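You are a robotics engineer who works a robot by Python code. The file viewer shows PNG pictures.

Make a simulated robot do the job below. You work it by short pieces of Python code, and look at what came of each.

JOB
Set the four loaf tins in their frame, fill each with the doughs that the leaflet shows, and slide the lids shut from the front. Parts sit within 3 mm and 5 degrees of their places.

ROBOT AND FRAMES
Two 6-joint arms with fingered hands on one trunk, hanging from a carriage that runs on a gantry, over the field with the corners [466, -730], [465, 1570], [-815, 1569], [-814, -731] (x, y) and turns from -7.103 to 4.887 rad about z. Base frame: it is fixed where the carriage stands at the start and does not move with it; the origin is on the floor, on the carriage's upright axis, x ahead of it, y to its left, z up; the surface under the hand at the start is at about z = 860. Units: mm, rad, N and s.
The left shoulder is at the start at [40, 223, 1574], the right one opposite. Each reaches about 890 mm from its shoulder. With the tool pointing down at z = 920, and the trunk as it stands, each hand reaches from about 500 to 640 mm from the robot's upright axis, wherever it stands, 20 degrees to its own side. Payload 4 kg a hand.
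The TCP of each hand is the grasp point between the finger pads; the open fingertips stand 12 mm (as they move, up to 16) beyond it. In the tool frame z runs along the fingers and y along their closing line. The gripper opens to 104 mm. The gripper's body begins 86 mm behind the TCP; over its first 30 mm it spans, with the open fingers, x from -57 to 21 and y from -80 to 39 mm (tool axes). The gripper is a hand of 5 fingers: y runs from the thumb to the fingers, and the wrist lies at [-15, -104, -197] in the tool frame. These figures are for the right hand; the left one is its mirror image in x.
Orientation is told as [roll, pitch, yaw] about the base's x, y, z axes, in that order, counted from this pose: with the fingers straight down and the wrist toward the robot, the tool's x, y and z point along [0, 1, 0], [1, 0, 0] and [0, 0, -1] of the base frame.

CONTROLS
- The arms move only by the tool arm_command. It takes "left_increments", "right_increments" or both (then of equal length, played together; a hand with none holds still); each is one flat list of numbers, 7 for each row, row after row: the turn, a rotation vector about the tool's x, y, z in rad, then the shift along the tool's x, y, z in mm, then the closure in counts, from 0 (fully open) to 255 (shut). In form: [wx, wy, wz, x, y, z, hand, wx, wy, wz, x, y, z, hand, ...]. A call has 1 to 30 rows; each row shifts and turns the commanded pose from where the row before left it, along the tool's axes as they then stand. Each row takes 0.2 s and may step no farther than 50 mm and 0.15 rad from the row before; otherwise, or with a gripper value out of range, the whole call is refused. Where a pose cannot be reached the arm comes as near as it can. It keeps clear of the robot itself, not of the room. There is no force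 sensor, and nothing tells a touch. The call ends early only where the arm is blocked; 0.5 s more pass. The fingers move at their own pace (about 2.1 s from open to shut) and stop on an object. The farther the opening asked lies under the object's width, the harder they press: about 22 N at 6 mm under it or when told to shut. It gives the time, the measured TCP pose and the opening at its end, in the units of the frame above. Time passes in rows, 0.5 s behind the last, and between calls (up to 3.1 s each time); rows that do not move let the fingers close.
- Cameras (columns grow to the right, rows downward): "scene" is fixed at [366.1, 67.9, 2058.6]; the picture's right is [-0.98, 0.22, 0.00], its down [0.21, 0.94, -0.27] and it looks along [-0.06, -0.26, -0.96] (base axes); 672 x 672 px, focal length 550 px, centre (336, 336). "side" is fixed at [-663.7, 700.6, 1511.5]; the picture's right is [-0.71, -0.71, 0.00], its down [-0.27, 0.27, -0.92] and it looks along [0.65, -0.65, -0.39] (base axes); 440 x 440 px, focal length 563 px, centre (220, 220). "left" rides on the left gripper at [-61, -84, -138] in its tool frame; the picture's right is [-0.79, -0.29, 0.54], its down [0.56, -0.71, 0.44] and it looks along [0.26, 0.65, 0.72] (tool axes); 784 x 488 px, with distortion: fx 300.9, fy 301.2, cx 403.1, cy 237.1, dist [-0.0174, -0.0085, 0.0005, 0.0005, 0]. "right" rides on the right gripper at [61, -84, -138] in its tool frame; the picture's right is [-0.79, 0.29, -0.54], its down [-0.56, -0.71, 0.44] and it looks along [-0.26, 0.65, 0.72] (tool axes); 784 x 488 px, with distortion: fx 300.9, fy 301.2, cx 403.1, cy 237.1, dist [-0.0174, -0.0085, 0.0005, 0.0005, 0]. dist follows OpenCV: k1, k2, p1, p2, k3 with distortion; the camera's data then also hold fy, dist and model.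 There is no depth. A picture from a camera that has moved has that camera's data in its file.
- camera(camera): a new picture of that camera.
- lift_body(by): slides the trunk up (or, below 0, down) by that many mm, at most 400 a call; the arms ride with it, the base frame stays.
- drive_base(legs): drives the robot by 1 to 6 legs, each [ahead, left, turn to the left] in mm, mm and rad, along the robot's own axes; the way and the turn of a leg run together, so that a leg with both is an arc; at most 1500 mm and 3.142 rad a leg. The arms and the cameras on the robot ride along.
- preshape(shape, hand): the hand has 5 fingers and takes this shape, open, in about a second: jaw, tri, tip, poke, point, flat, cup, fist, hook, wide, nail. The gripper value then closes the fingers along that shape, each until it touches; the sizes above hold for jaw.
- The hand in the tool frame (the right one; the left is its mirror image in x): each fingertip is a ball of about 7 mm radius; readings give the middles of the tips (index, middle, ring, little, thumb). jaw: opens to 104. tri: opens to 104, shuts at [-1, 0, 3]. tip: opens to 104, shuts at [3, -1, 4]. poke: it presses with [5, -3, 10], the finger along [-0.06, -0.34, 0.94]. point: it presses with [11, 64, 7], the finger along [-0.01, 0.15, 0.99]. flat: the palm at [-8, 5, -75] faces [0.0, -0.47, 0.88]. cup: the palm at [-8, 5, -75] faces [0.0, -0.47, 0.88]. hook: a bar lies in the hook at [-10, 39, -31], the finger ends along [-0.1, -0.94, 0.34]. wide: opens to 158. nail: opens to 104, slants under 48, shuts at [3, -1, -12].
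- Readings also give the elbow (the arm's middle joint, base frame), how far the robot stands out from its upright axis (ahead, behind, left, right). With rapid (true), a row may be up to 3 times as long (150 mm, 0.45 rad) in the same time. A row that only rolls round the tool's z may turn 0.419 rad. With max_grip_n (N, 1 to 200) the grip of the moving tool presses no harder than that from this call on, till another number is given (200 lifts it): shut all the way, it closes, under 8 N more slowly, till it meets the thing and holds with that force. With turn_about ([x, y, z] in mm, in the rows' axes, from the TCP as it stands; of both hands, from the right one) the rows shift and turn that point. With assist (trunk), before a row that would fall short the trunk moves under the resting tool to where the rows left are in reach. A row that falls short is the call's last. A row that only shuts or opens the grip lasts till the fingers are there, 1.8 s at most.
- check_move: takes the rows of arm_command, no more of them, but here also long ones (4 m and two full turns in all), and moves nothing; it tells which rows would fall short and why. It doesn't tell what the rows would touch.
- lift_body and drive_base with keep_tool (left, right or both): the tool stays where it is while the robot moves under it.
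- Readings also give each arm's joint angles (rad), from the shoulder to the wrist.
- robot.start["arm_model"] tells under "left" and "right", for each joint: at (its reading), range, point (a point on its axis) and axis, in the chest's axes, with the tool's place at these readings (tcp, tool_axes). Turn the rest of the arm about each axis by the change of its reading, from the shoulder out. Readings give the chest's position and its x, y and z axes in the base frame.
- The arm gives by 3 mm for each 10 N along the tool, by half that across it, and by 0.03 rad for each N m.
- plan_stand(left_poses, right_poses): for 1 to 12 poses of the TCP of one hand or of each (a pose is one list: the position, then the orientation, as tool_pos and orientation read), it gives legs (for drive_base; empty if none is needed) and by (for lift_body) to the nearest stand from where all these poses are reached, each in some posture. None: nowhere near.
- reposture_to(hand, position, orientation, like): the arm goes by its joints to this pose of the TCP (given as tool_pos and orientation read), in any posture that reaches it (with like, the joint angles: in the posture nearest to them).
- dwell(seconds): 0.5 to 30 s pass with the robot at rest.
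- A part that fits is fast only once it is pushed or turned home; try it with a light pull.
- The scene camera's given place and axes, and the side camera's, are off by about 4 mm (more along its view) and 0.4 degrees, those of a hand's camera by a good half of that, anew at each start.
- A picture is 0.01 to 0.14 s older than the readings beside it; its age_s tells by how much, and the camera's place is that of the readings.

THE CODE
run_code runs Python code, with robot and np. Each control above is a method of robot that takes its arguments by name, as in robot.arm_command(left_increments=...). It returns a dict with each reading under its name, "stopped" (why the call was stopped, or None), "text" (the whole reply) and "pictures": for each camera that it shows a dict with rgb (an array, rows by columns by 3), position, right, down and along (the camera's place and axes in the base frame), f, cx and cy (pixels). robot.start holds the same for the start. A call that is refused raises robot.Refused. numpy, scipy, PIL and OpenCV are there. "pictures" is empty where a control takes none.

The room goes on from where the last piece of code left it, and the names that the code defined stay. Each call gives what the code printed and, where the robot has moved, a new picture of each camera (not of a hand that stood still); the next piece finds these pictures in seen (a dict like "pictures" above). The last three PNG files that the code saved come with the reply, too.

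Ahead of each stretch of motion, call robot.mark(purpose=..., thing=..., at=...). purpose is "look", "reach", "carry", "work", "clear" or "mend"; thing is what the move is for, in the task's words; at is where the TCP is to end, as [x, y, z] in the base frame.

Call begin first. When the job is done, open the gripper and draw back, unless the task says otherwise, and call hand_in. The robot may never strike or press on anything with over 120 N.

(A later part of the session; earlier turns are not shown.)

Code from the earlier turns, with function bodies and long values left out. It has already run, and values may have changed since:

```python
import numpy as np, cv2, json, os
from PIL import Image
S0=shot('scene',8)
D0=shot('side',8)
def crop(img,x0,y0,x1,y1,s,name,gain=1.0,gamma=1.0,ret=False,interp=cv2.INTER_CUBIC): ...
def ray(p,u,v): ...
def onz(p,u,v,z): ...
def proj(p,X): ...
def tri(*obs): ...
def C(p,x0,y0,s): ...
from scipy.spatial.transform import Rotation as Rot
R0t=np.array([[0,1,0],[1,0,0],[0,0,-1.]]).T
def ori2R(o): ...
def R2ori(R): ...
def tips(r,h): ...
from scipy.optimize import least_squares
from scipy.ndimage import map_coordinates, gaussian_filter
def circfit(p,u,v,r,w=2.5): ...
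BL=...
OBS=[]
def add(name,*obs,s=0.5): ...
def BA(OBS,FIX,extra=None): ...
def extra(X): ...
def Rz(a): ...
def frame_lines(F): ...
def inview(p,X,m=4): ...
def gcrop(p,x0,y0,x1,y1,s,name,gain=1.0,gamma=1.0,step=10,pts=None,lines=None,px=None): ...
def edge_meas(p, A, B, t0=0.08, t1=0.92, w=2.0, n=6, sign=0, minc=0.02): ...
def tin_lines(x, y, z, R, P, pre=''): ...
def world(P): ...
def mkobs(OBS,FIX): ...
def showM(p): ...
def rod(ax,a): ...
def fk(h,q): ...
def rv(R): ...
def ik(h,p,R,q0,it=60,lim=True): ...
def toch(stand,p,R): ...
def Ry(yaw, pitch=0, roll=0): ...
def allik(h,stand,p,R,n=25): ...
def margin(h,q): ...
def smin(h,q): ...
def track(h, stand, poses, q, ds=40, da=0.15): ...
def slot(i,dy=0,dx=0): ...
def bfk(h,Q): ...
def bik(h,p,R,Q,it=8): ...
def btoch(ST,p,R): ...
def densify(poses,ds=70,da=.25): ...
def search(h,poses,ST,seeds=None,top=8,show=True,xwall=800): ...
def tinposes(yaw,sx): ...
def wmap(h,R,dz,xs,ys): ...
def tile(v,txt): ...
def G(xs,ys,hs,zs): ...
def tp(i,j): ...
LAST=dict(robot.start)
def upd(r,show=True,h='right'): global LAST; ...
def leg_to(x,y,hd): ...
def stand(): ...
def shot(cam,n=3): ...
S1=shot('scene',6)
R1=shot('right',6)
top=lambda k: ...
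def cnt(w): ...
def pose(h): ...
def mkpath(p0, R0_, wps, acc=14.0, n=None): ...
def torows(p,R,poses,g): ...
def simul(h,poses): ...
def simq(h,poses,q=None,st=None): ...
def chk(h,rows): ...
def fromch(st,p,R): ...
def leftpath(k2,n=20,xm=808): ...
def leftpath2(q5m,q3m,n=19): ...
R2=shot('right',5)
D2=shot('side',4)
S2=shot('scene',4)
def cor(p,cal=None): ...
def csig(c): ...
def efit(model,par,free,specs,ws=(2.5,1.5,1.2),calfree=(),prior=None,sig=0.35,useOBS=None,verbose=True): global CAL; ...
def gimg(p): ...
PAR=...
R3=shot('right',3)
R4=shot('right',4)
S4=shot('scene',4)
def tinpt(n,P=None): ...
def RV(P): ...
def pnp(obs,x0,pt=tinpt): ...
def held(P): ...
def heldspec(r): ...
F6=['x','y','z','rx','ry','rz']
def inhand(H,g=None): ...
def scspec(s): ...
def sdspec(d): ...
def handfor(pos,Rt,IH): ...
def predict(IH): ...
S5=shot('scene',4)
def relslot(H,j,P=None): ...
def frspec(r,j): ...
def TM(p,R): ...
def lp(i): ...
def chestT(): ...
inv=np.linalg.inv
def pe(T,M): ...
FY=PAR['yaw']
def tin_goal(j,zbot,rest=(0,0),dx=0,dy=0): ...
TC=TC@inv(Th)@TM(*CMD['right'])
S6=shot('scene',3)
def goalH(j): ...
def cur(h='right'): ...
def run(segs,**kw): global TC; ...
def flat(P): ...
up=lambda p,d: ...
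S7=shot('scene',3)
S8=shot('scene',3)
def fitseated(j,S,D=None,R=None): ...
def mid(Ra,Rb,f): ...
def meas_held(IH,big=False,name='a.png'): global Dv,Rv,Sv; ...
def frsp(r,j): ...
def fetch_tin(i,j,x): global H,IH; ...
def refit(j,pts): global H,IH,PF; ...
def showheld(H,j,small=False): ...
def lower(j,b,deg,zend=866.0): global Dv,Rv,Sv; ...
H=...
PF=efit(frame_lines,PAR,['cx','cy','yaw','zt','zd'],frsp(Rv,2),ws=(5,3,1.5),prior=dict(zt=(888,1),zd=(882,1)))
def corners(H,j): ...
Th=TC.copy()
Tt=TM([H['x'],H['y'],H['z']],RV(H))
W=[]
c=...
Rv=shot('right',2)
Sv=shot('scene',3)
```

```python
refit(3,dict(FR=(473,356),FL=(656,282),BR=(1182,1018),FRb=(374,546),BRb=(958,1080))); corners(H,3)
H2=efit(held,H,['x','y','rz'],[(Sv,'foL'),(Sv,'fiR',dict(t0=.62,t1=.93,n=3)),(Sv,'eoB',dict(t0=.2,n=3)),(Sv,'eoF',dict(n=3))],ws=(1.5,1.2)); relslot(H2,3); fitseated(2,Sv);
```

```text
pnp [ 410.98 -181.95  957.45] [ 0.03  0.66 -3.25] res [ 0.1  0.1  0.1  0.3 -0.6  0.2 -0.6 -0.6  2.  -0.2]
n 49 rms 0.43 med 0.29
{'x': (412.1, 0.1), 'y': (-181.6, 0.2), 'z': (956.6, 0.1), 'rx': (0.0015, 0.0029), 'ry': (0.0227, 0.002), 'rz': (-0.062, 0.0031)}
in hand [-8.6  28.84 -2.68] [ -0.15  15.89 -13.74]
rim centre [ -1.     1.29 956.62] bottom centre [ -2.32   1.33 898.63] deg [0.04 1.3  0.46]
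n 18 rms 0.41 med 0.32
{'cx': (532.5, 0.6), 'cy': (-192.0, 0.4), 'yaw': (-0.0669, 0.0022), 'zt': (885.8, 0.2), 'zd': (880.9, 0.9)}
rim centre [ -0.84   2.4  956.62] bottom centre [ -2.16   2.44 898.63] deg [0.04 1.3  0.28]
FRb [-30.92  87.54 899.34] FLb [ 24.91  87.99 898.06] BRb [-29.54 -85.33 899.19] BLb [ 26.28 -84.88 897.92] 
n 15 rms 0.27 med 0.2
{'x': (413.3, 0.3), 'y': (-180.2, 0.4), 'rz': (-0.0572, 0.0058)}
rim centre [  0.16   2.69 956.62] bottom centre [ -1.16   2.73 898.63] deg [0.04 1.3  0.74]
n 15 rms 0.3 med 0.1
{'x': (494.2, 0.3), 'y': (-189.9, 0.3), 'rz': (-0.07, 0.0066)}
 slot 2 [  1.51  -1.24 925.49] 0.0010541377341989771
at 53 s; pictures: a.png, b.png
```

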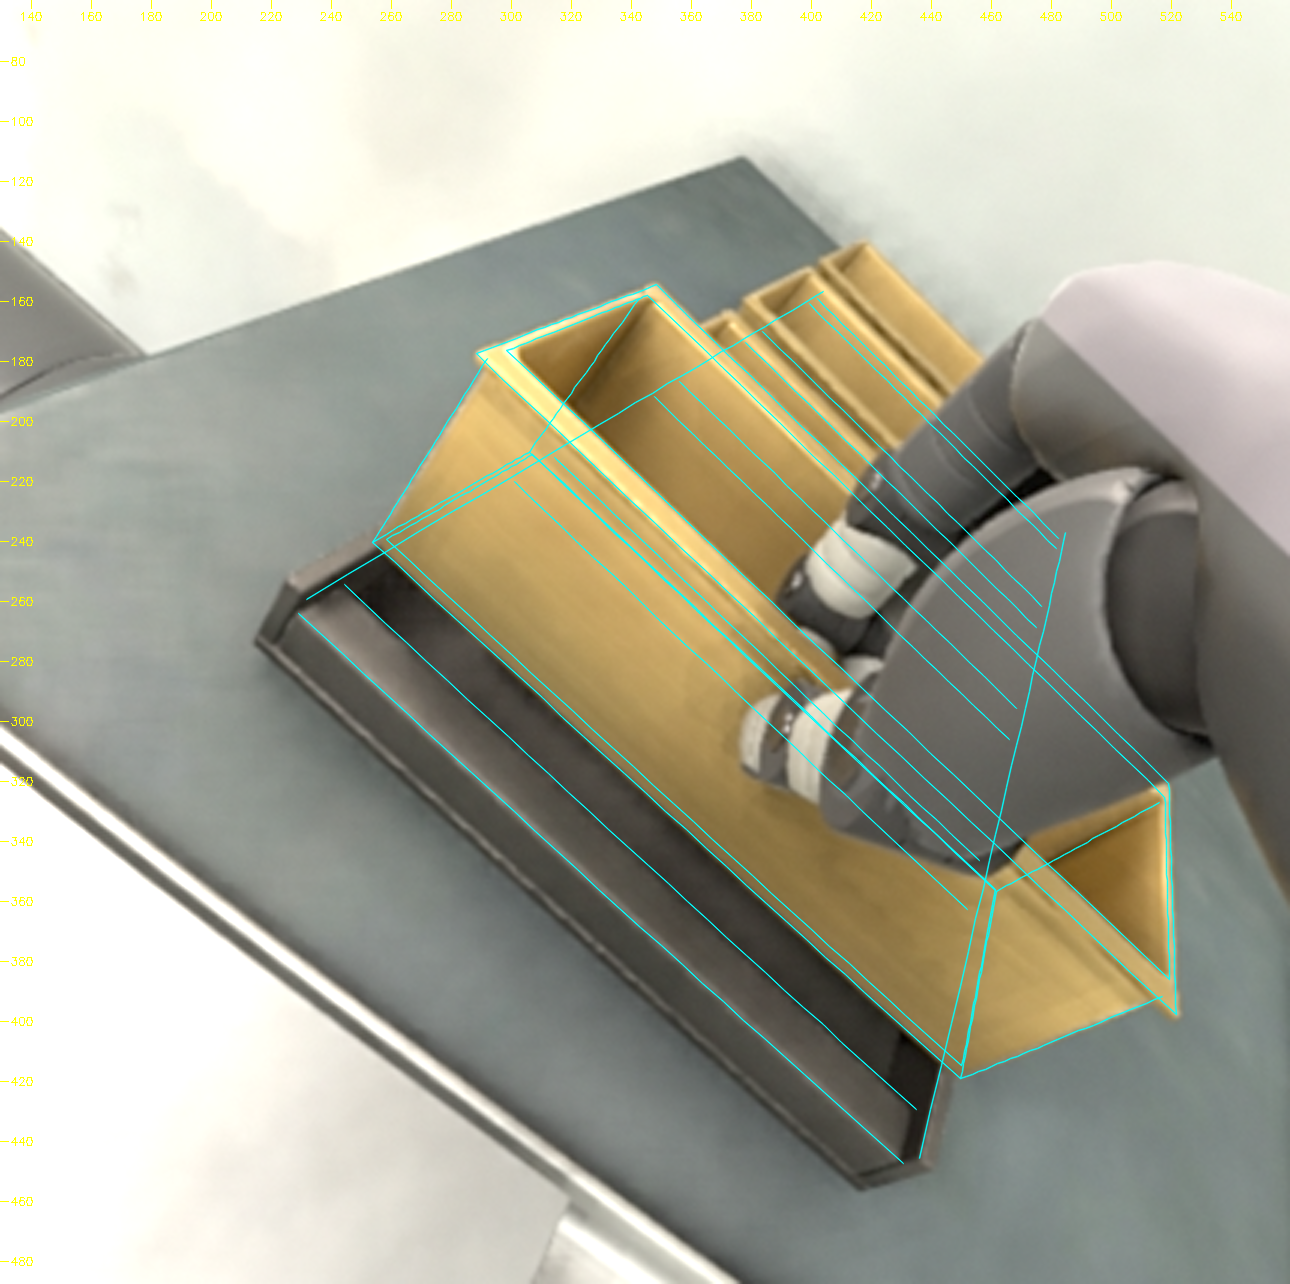

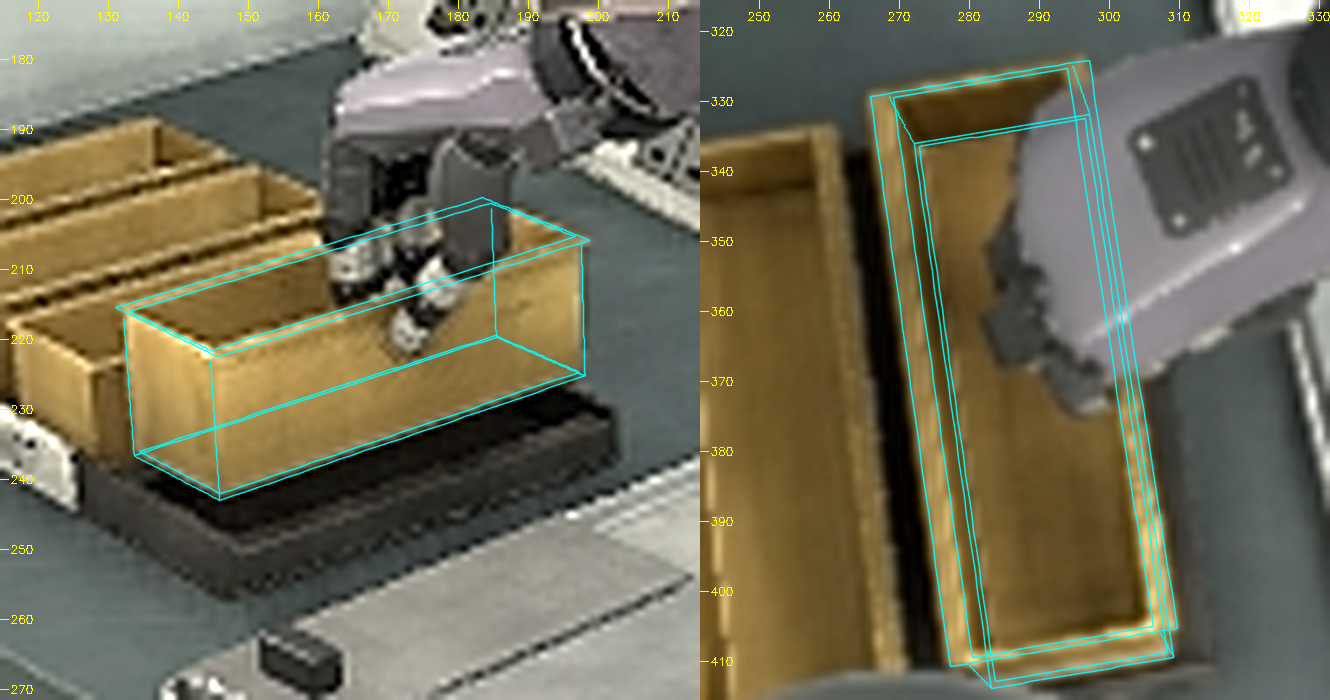

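```python
Rt=Rz(FY)@Rot.from_rotvec(np.radians([0,1.0,.55])).as_matrix(); Tt=TM(np.array([*slot(3,2.2,-1.3),898.7])+Rt@[0,0,PAR['th']],Rt); W=[]
for zb,pit,dy,v,c in [(894,3,1.2,6,2),(889,3,1.2,5,2),(885.5,3,-1.5,4,1.5),(879,2,-1.4,6,3),(866,0,-.7,7,0)]:
    M=tin_goal(3,zb,(np.radians(pit),0),dy=dy)@inv(Tt)@TC; W.append((M[:3,3],M[:3,:3],v,c))
run([(W,255)],check=False)
Rv=shot('right',2); Sv=shot('scene',3); Dv=shot('side',3); showheld(goalH(3),3,True)
```

```text
rows 9 err 0.0 margin 0.65 smin 88 dq 0.03 [-0.18  0.25  1.47  1.21 -0.89 -1.43]
t 55.3 stop None | right [383.8, -182.8, 922.2] [-0.033, -0.271, 0.171] w 0.1 | base [278.1, 240.4, -0.755]
  off target [-0.83 -1.6   7.81] [-5.14 -3.4  -0.62]
at 55 s; pictures: scene, right, side, b.png
```

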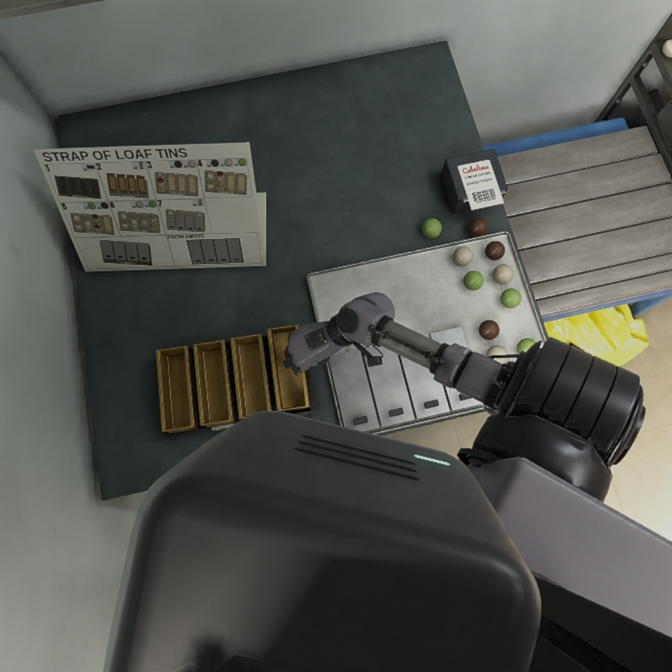

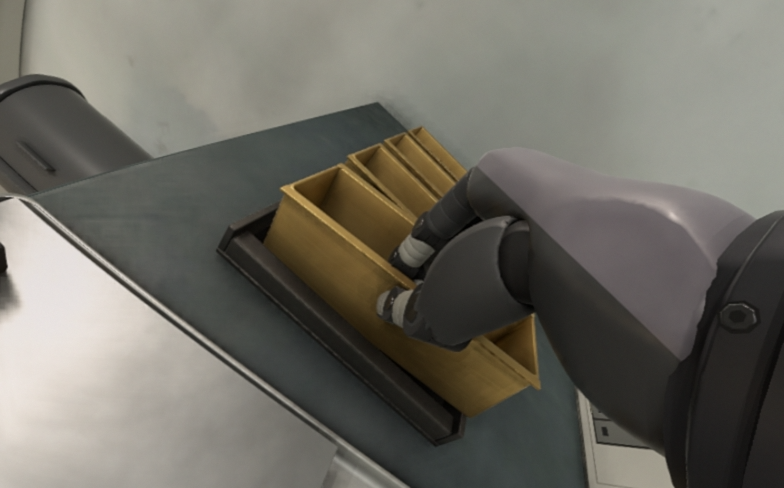

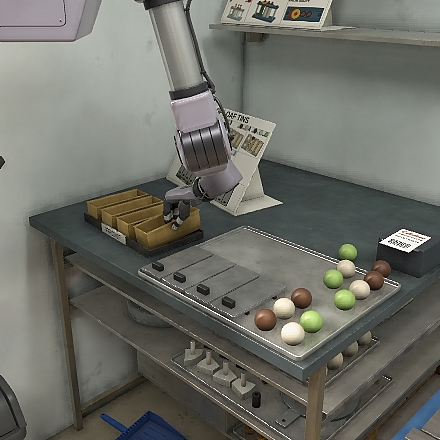

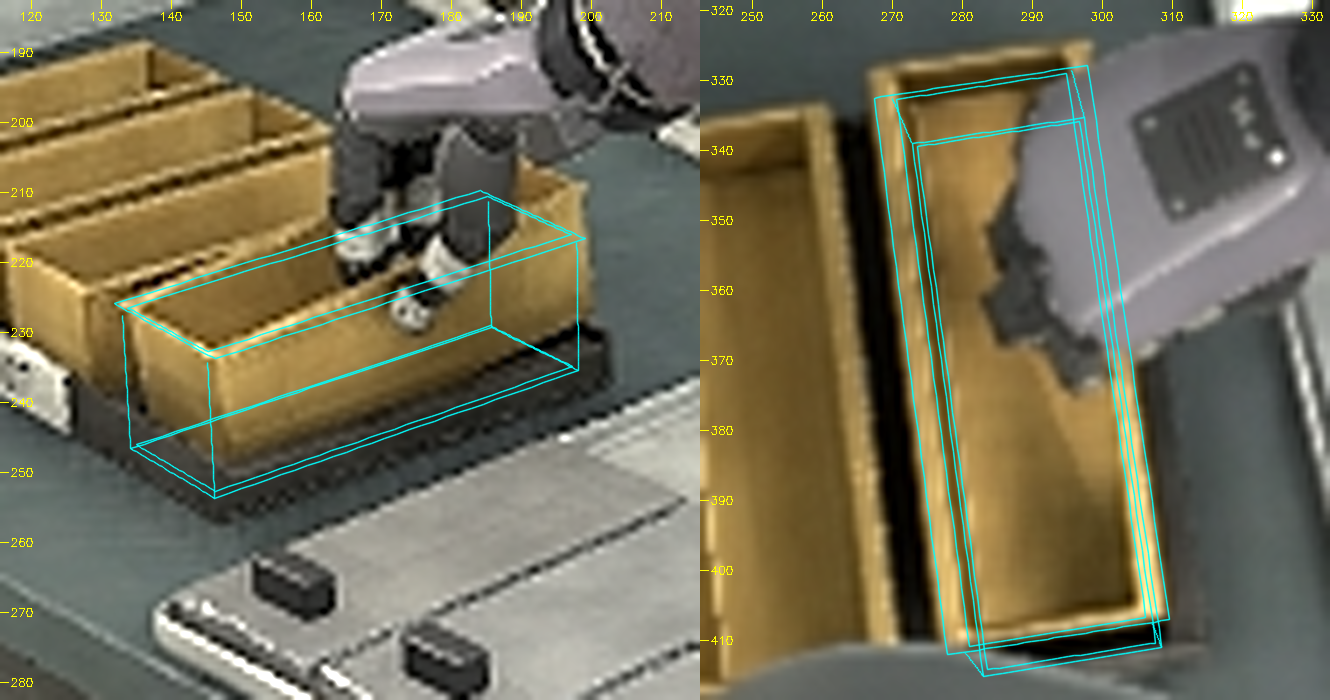

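```python
gcrop(Rv,200,110,560,470,4,'c.png',1.8,.8,step=20);
H=pnp([('FR',(Rv,279.5,188.5)),('FL',(Rv,341.5,163)),('BR',(Rv,540.5,388)),('BRb',(Rv,471,417))],[412,-186,936,-.12,0,-.07])
H=efit(held,H,F6,[s for s in heldspec(Rv) if not(s[1]=='boR' and s[2]['t0']>.5)]+[(Rv,'foL',dict(t0=.6,t1=.97,n=4)),(Sv,'foL'),(Sv,'fiR',dict(t0=.62,t1=.93,n=3)),(Sv,'eoB',dict(t0=.3,n=2)),(Sv,'eoF',dict(n=3))],ws=(3,2,1.3)); IH=inhand(H); relslot(H,3); corners(H,3); showheld(H,3)
```

```text
pnp [ 413.45 -185.86  935.47] [-7.76 -0.46 -4.12] res [ 0.2  0.3 -0.  -0.7 -0.5 -0.3  0.4  0.7]
n 42 rms 0.49 med 0.22
{'x': (413.6, 0.1), 'y': (-185.2, 0.2), 'z': (935.1, 0.1), 'rx': (-0.1399, 0.0039), 'ry': (-0.0045, 0.0029), 'rz': (-0.0855, 0.0045)}
in hand [-7.6  31.3  -4.42] [ -8.1   16.06 -13.24]
rim centre [  0.72  -2.26 935.08] bottom centre [  1.2  -10.34 877.64] deg [-8.   -0.54 -0.89]
FRb [-25.31  75.66 865.32] FLb [ 30.52  74.83 865.91] BRb [-28.12 -95.5  889.37] BLb [ 27.72 -96.34 889.96]
at 55 s; pictures: c.png, a.png, b.png
```

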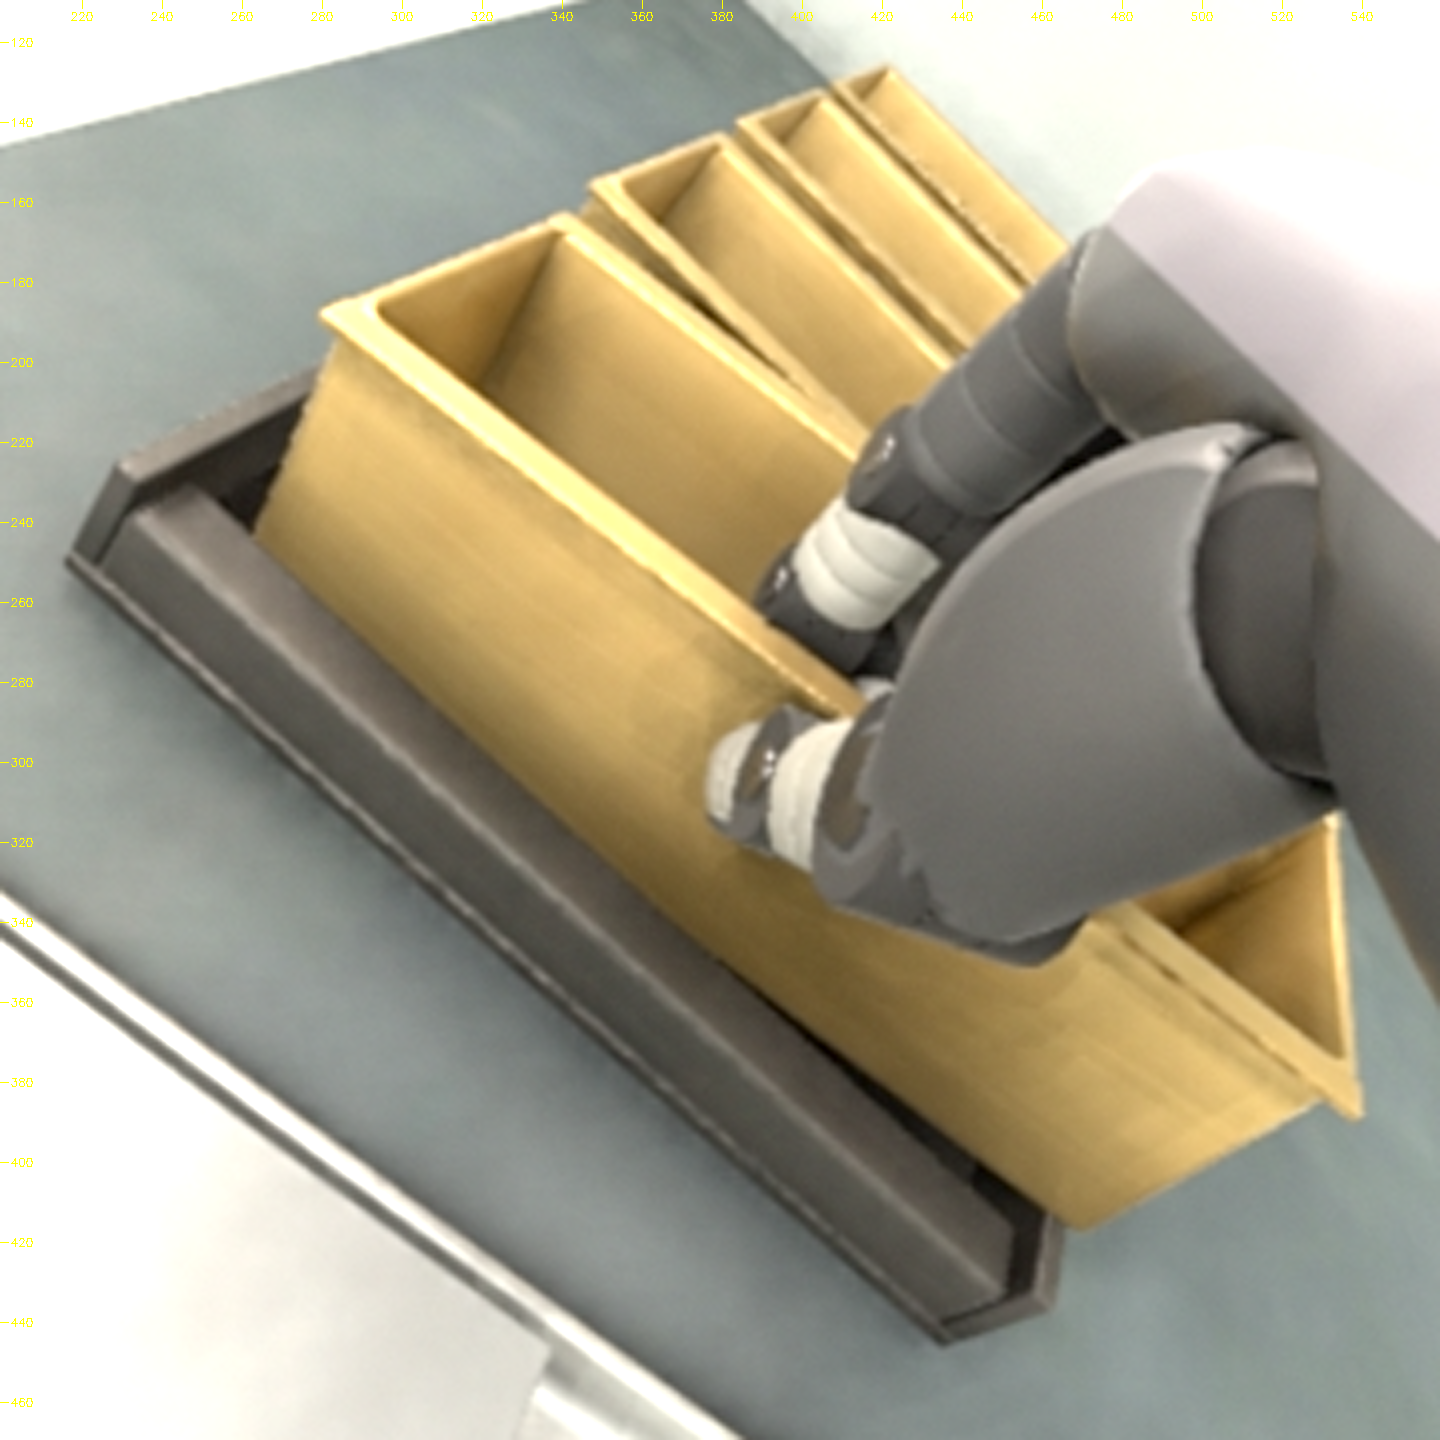

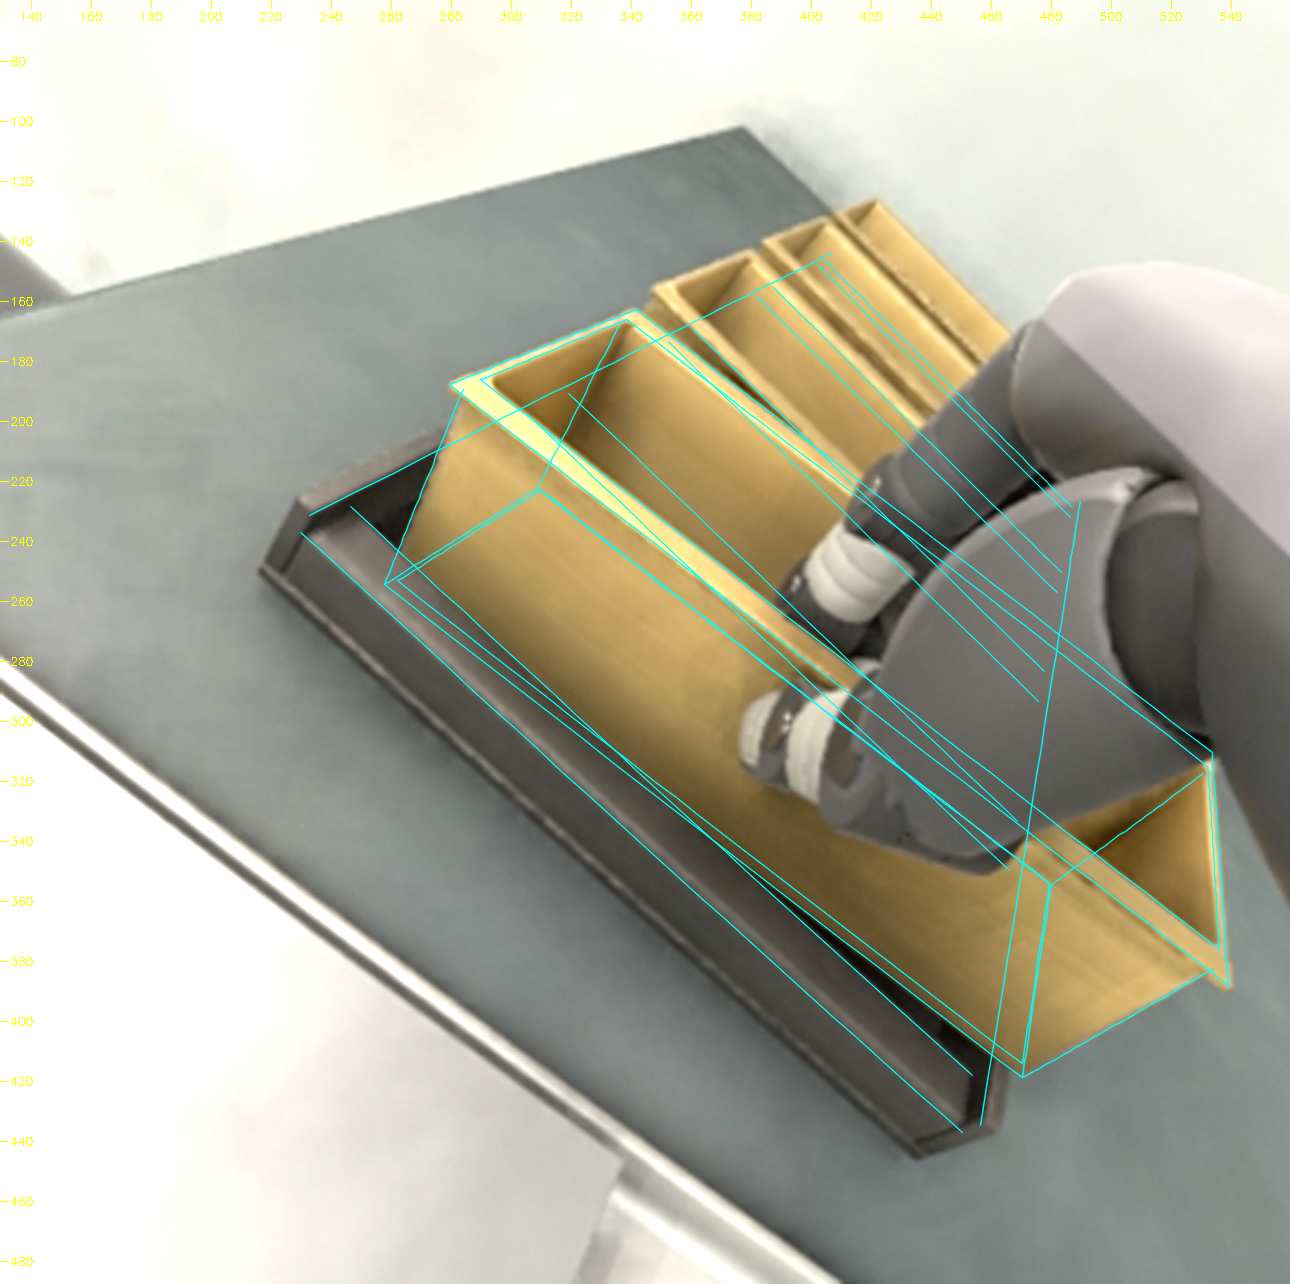

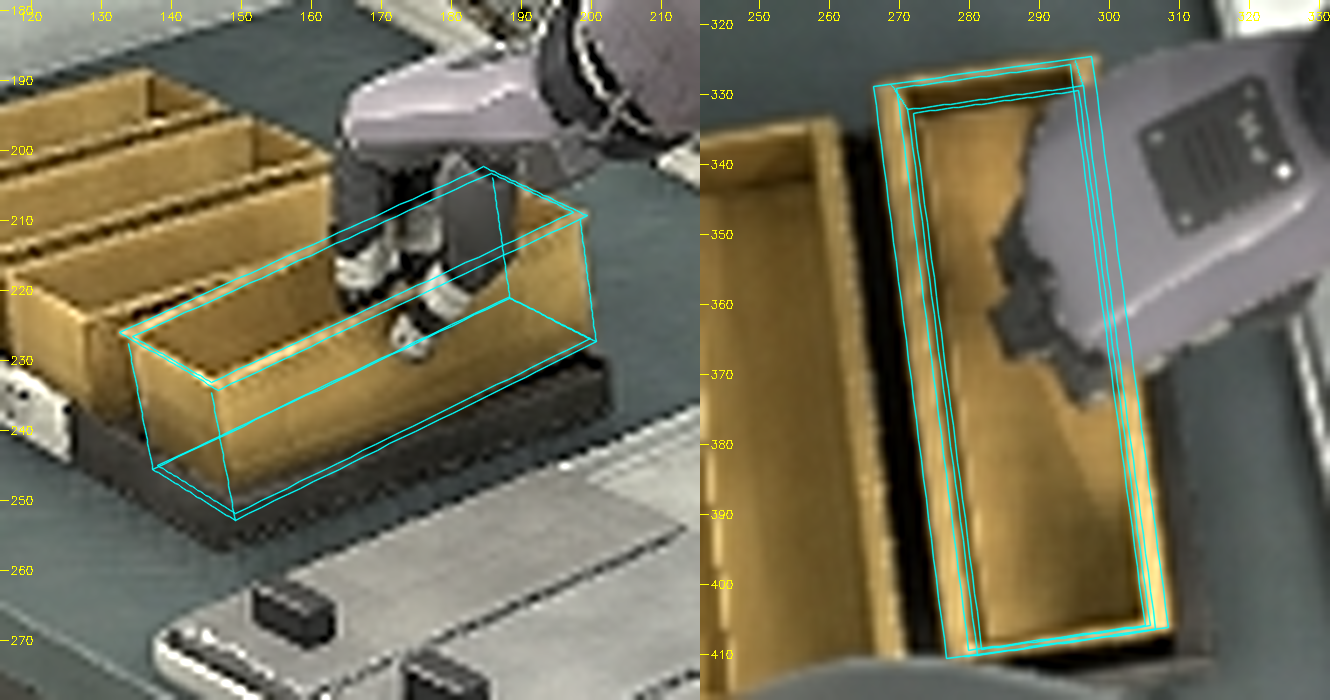

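```python
Th=TC.copy(); Th[2,3]+=7.8; Th[1,3]-=.7; Tt=TM([H['x'],H['y'],H['z']],RV(H)); W=[]
for zb,pit,dy,dx,v,c in [(881,-8,-10,1.1,6,2),(882,-7.5,0.0,.5,5,2),(875,-3.7,-.1,.4,6,3),(866.3,0,-.6,.4,6,0)]:
    M=tin_goal(3,zb,(np.radians(pit),0),dy=dy,dx=dx)@inv(Tt)@Th; W.append((M[:3,3],M[:3,:3],v,c))
robot.mark(purpose='mend',thing='loaf tin',at=W[-1][0].round(1).tolist())
run([(W,255)],check=False)
Rv=shot('right',2); Sv=shot('scene',3); Dv=shot('side',3); showheld(goalH(3),3,True)
```

```text
rows 11 err 0.0 margin 0.65 smin 88 dq 0.03 [-0.11  0.28  1.36  1.31 -0.99 -1.41]
t 57.8 stop None | right [384.8, -177.2, 911.5] [0.114, -0.288, 0.145] w 0.1 | base [278.2, 240.4, -0.755]
  off target [ 0.43  1.71 -0.46] [-2.91  2.54 -1.69]
at 58 s; pictures: scene, right, side, b.png
```

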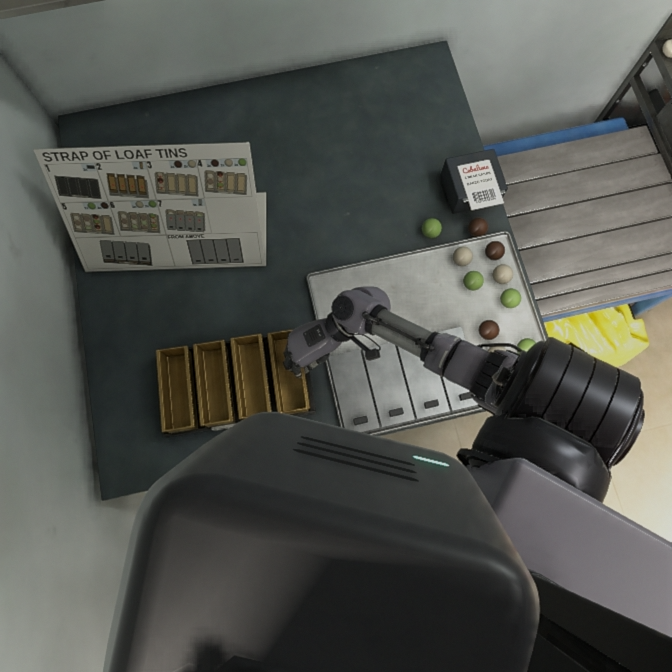

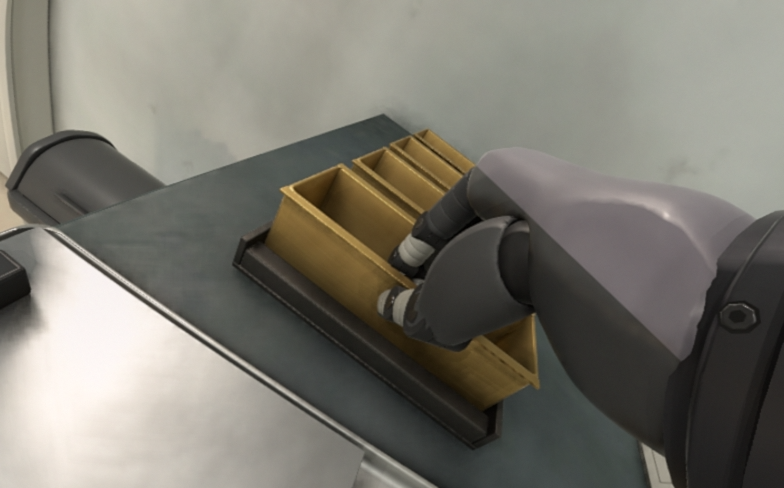

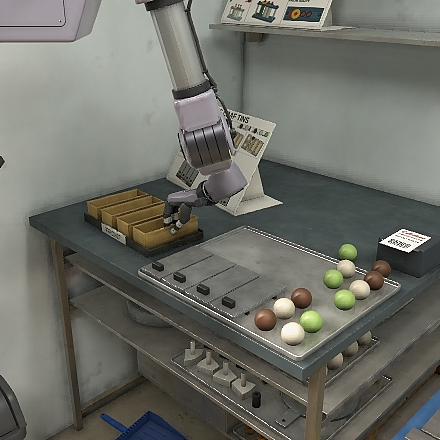

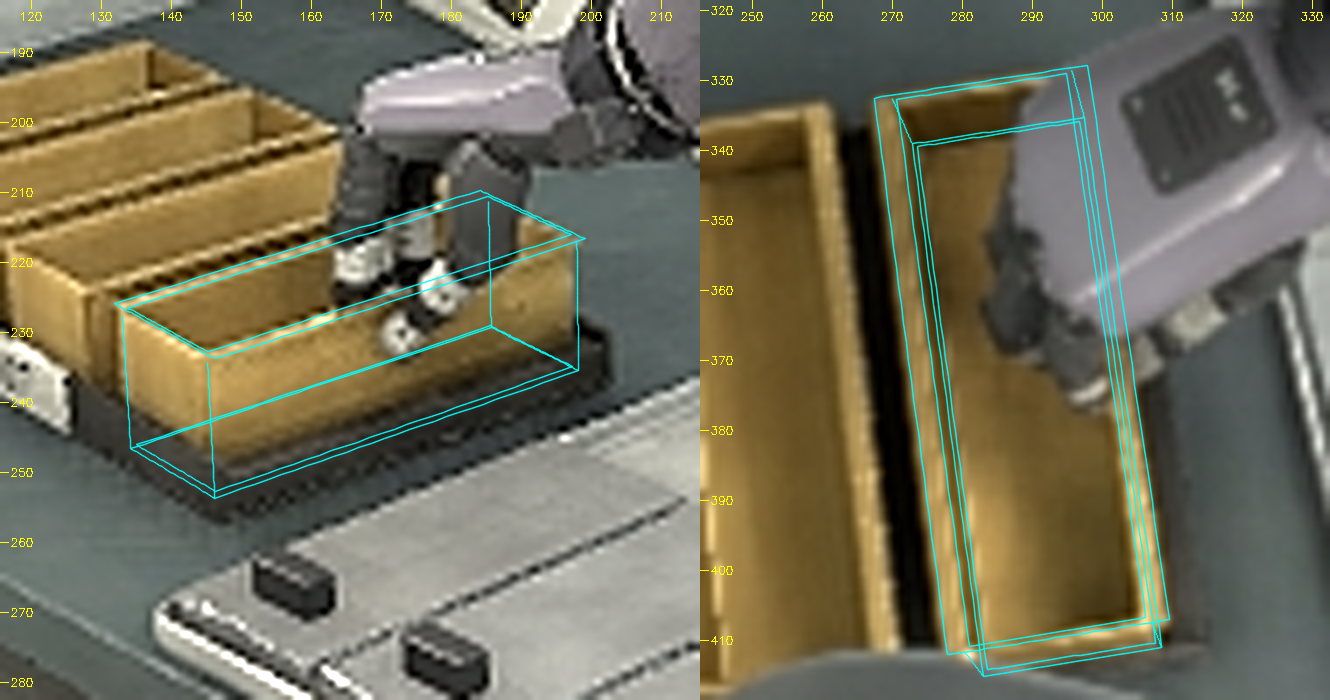

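```python
LF={}
for n in ['lfTL','lfTR','lfBL','lfBR']: LF[n]=tri(*[(cor(o[1]),o[2],o[3]) for o in OBS if o[0]==n])[0]; print(n,LF[n])
ex=(LF['lfBR']-LF['lfBL']+LF['lfTR']-LF['lfTL'])/2; ey=(LF['lfBL']-LF['lfTL']+LF['lfBR']-LF['lfTR'])/2; o=sum(LF.values())/4-ex/2-ey/2
print(np.linalg.norm(ex),np.linalg.norm(ey)); Wl,Hl=np.linalg.norm(ex),np.linalg.norm(ey)
def rect(p,x0,y0,x1,y1,s):
    X,Y=np.meshgrid(np.arange(x0,x1,1/s),np.arange(y0,y1,1/s)); P3=o+X[...,None]*ex/Wl+Y[...,None]*ey/Hl
    uv=proj(cor(p),P3.reshape(-1,3)).reshape(*X.shape,2).astype(np.float32)
    a=cv2.remap(p['rgb'].astype(np.float32),uv[...,0],uv[...,1],cv2.INTER_LANCZOS4); return np.clip(a*215/np.percentile(a,90),0,255).astype(np.uint8)
Sa=dict(S1); Sa['rgb']=np.mean([q['rgb'] for q in (S1,S2,S4,S5,S6,S7,S8,Sv)],0)
Image.fromarray(np.vstack([rect(Sa,0,30,420,210,3.3),rect(R1,0,30,420,210,3.3)])).save('a.png')
Image.fromarray(np.hstack([rect(Sa,300,45,420,125,6),rect(R1,300,45,420,125,6)])).save('b.png')
```

```text
lfTL [ 799.28 -679.34 1123.73]
lfTR [ 386.15 -598.89 1124.19]
lfBL [ 830.41 -531.79  864.28]
lfBR [ 415.3  -450.41  867.17]
421.955434154278 299.1664620354568
at 58 s; pictures: a.png, b.png
```

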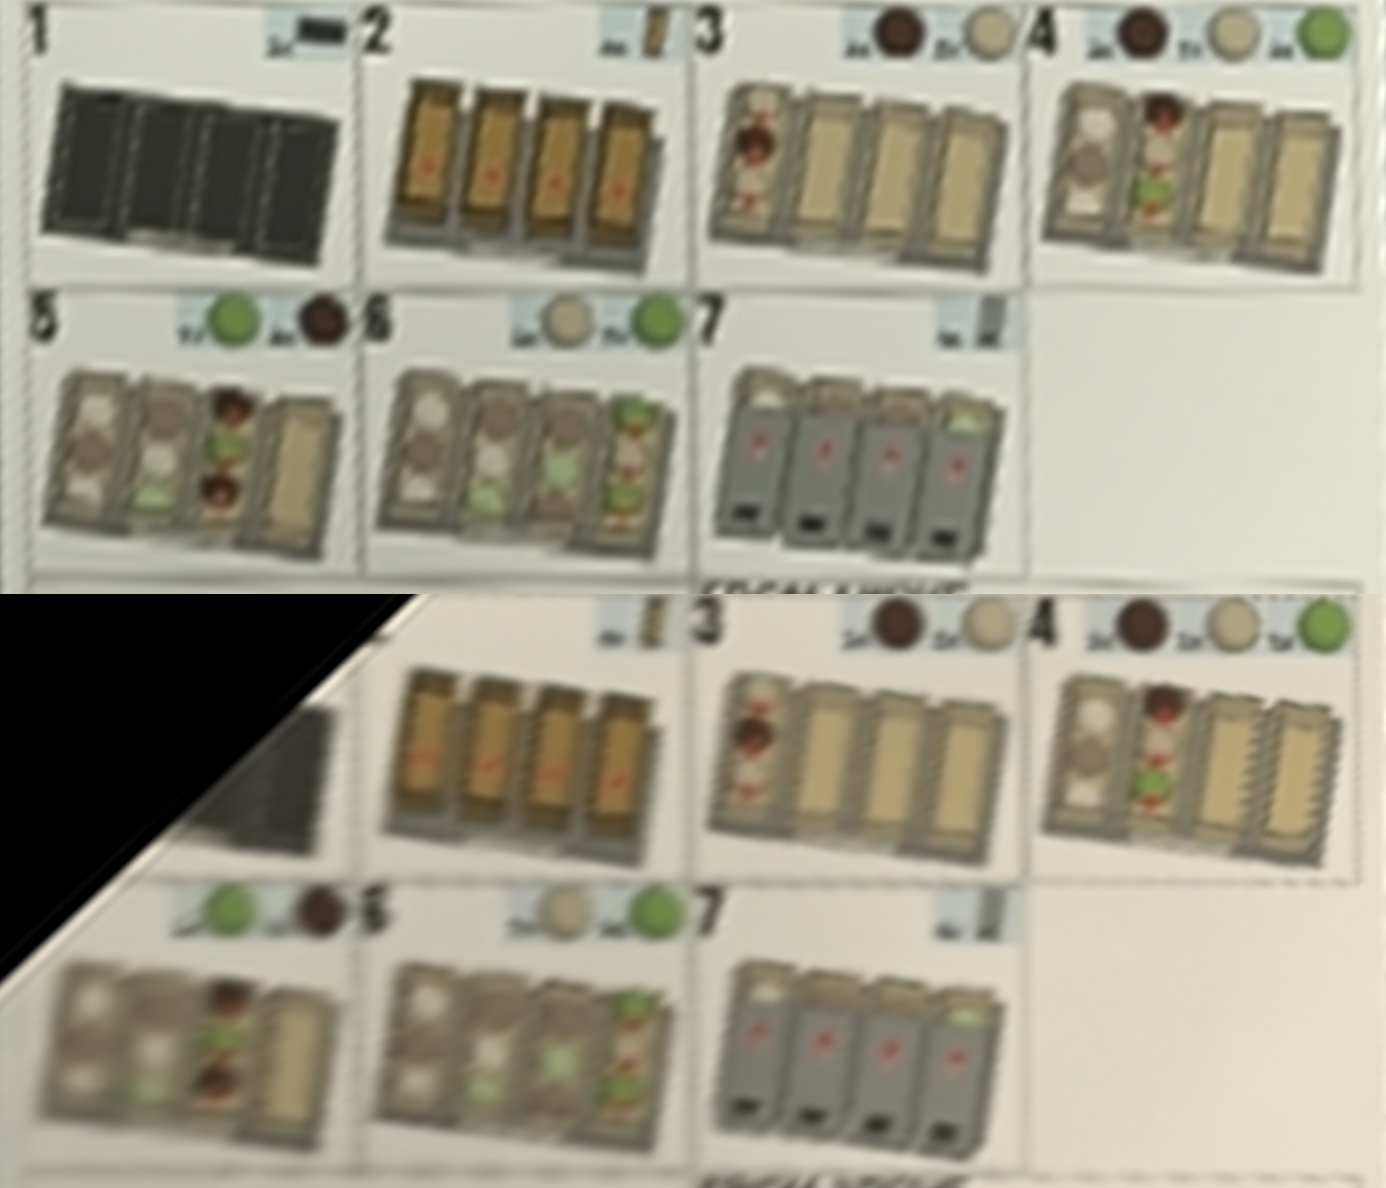

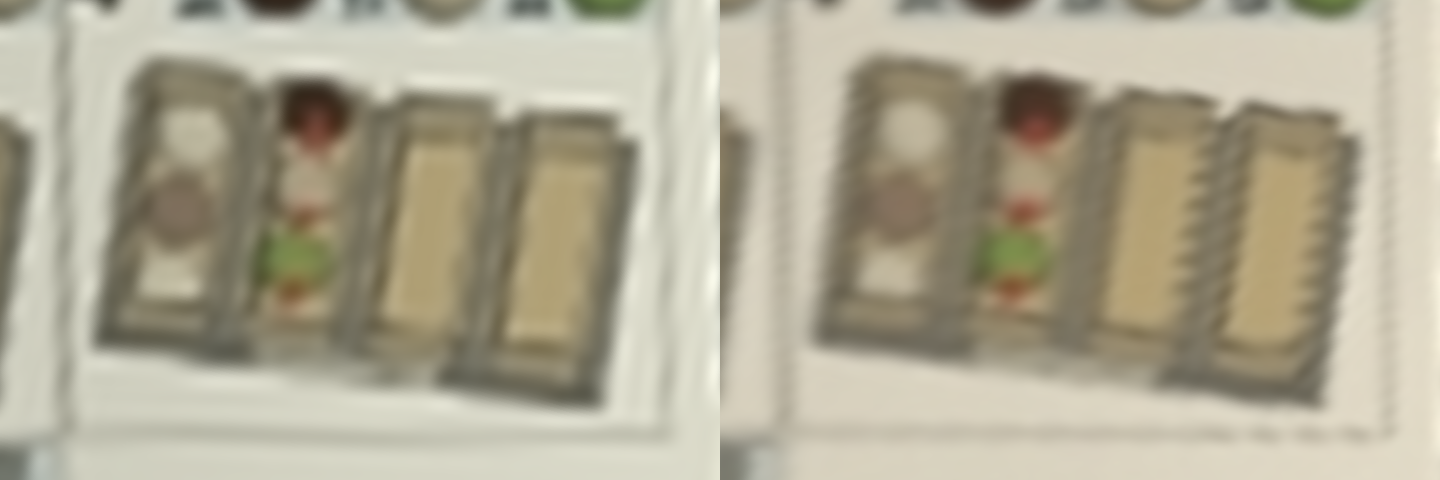

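```python
def ell_outline(p,c,a,cz,n=48):
    q=cor(p); Sx=np.array([a,a,cz]); o_=(q['position']-c)/Sx; d=np.linalg.norm(o_); u=o_/d
    e1=np.cross([0,0,1.],u); e1/=np.linalg.norm(e1); e2=np.cross(u,e1); t=np.linspace(0,2*np.pi,n,endpoint=False)
    X=c+(u/d+np.sqrt(1-1/d**2)*(np.outer(np.cos(t),e1)+np.outer(np.sin(t),e2)))*Sx
    return X,proj(q,X)
def out_meas(p,c,a,cz,w=2.5,n=48):
    X,uv=ell_outline(p,c,a,cz,n); g=gimg(p); tg=np.roll(uv,-1,0)-np.roll(uv,1,0); nn=np.c_[tg[:,1],-tg[:,0]]; nn/=np.linalg.norm(nn,axis=1)[:,None]
    nn*=np.sign(((uv-uv.mean(0))*nn).sum(1))[:,None]; ok=inview(cor(p),X); o_=np.arange(-w-.5,w+.51,.1); G=uv[:,None]+o_[None,:,None]*nn[:,None]
    pr=np.stack([map_coordinates(g[...,k],[G[...,1],G[...,0]],order=1) for k in range(3)],2); m=np.linalg.norm(pr[:,10:]-pr[:,:-10],axis=2); i=m.argmax(1)
    ok&=(i>0)&(i<m.shape[1]-1)&(m.max(1)>.03); return np.where(ok)[0],(uv+o_[5:-5][i][:,None]*nn),nn
def fitball(views,c,a=23.,cz=23.,free=(0,1,2),ws=(3,2,1.5),verbose=False):
    x=np.r_[c,a,cz].astype(float); free=list(free)
    for w in ws:
        M=[(p,*out_meas(p,x[:3],x[3],x[4],w*(1 if p['cam'] in('scene','side') else 2))) for p in views]
        def f(y):
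            z=x.copy(); z[free]=y; return np.concatenate([((ell_outline(p,z[:3],z[3],z[4])[1]-uv)*nn).sum(1)[i]/(.3 if p['cam'] in('scene','side') else .8) for p,i,uv,nn in M])
        s=least_squares(f,x[free],loss='cauchy'); x[free]=s.x
    if verbose: print(x,'n',len(s.fun),'med',np.median(abs(s.fun)).round(2))
    return x
B0={k:tri(*[(cor(o[1]),o[2],o[3]) for o in OBS if o[0]==k])[0] for k in BL}
for k,vs in [('G1',[S0,D0,R2,R3,R4]),('B2',[S0,D0,R2,R4]),('W1',[S0,D0,R2,R4]),('G0',[S0,D0,R2])]: print(k,B0[k],end=' '); xx=fitball(vs,B0[k],free=range(5),verbose=True); B0[k+'f']=xx
im=[]
for p,k,box in [(R2,'B2',(0,255,150,385)),(R3,'G1',(240,358,390,488)),(R3,'B2',(0,220,150,350))]:
    xx=B0[k+'f']; im.append(gcrop(cor(p),*box,3,None,1.3,step=0,px=ell_outline(p,xx[:3],xx[3],xx[4])[1]))
Image.fromarray(np.hstack(im)).save('a.png')
gcrop(cor(D2),245,285,330,350,14,'b.png',1.,px=np.vstack([ell_outline(D2,B0[k],23,23)[1] for k in ['B3','W4','G3']]));
```

```text
G1 [ -39.98 -299.9   881.62] [ -39.81 -300.72  881.23   22.86   22.26] n 240 med 0.51
B2 [ -39.76 -179.71  881.71] [ -39.62 -180.49  881.15   22.67   22.6 ] n 188 med 0.8
W1 [ -33.23 -362.83  882.08] [ -33.27 -363.41  881.96   22.82   22.9 ] n 163 med 0.84
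G0 [  16.87 -449.7   878.54] [  16.8  -449.36  879.11   22.83   21.45] n 134 med 0.58
at 58 s; pictures: a.png, b.png
```

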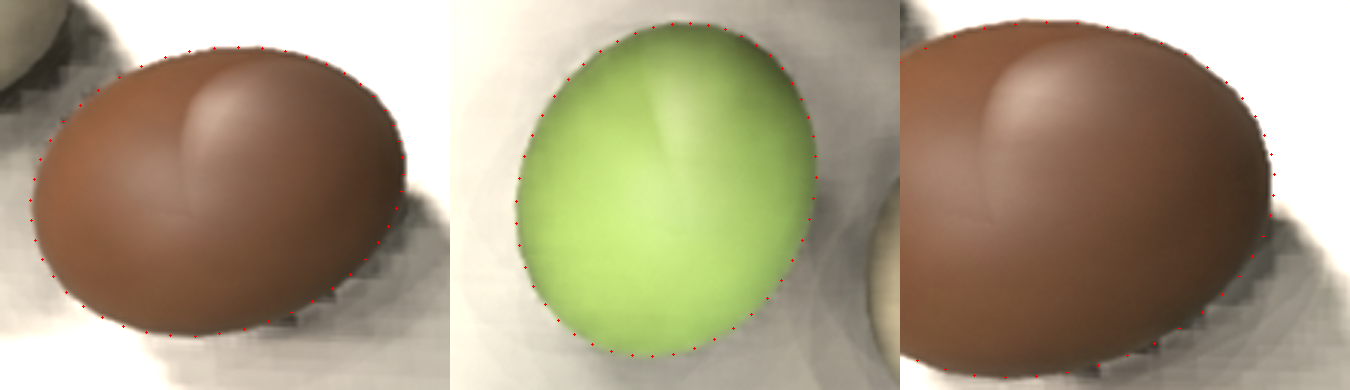

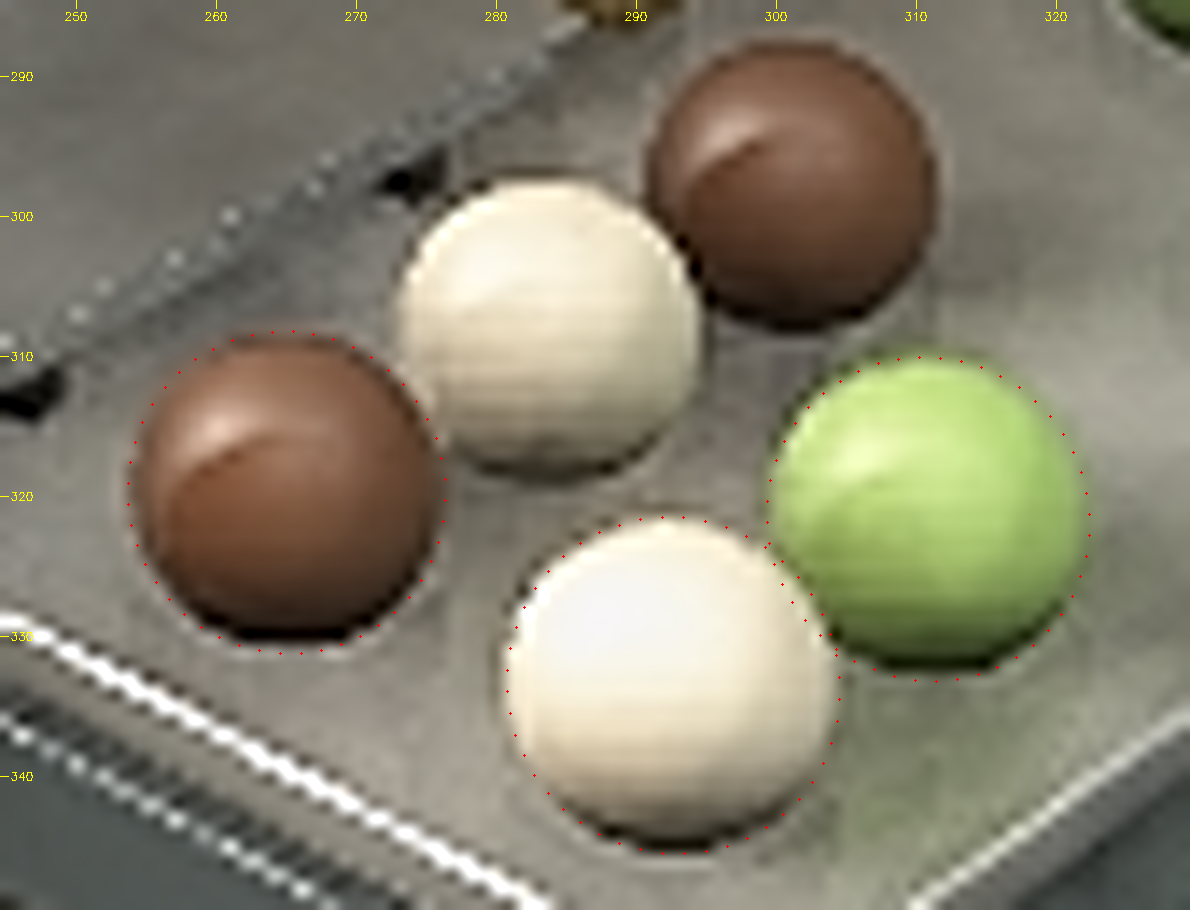

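```python
p,R=cur()
robot.mark(purpose='clear',thing='loaf tin',at=[330,-185,985])
run([(1,cnt(26)),([(up(p,50),R,25,28),([330,-185,985],Ry(0),30)],cnt(26))],check=False)
robot.mark(purpose='reach',thing='dough',at=[-40,-121,890])
r=upd(robot.preshape(shape='tri',hand='right')); print(r['right_fingertips'])
Rv=shot('right',3); Sv=shot('scene',4); Dv=shot('side',5); Tq=tips(LAST,'right')
u,v=proj(cor(Dv),cur()[0])[0].astype(int); gcrop(cor(Dv),u-50,v-65,u+50,v+25,12,'a.png',1.8,.9,pts=Tq);
gcrop(cor(Rv),300,120,600,450,3.5,'b.png',1.8,.8,step=20,pts=Tq);
for j in range(4): fitseated(j,Sv,Dv if j in(0,) else None)
```

```text
rows 8 err 0.0 margin 0.62 smin 88 dq 0.15 [-0.35  0.28  1.89  0.71 -1.04 -0.8 ]
t 60.9 stop None | right [329.6, -183.5, 985.1] [0.005, 0.001, 0.001] w 25.9 | base [278.2, 240.4, -0.755]
  off target [-0.4  1.5  0.1] [5. 1. 1.]
t 61.8 stop None | right [329.8, -183.6, 985.1] [0.005, 0.001, 0.001] w 96.5 | base [278.2, 240.4, -0.755]
[[10.5, 55.0, 3.9], [-10.1, 57.5, 3.6], [-26.3, -6.8, -53.2], [-42.0, -10.2, -56.0], [0.3, -58.7, 2.9]]
n 23 rms 0.18 med 0.1
{'x': (653.1, 0.3), 'y': (-200.5, 0.4), 'rz': (-0.0753, 0.0061), 'z': (924.3, 0.5)}
 slot 0 [  0.79  -0.74 924.33] -0.3061006150298152
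n 14 rms 0.24 med 0.17
{'x': (574.0, 0.3), 'y': (-194.7, 0.4), 'rz': (-0.0713, 0.0067)}
 slot 1 [  1.4   -0.49 925.49] -0.07666595924757647
n 14 rms 0.25 med 0.21
{'x': (494.0, 0.3), 'y': (-190.1, 0.4), 'rz': (-0.0718, 0.0067)}
 slot 2 [  1.34  -1.51 925.49] -0.10571702896114991
n 14 rms 0.31 med 0.23
{'x': (414.2, 0.3), 'y': (-183.3, 0.4), 'rz': (-0.0693, 0.0067)}
 slot 3 [  1.18  -0.29 925.49] 0.03892315545279717
at 62 s; pictures: scene, right, side, a.png, b.png
```

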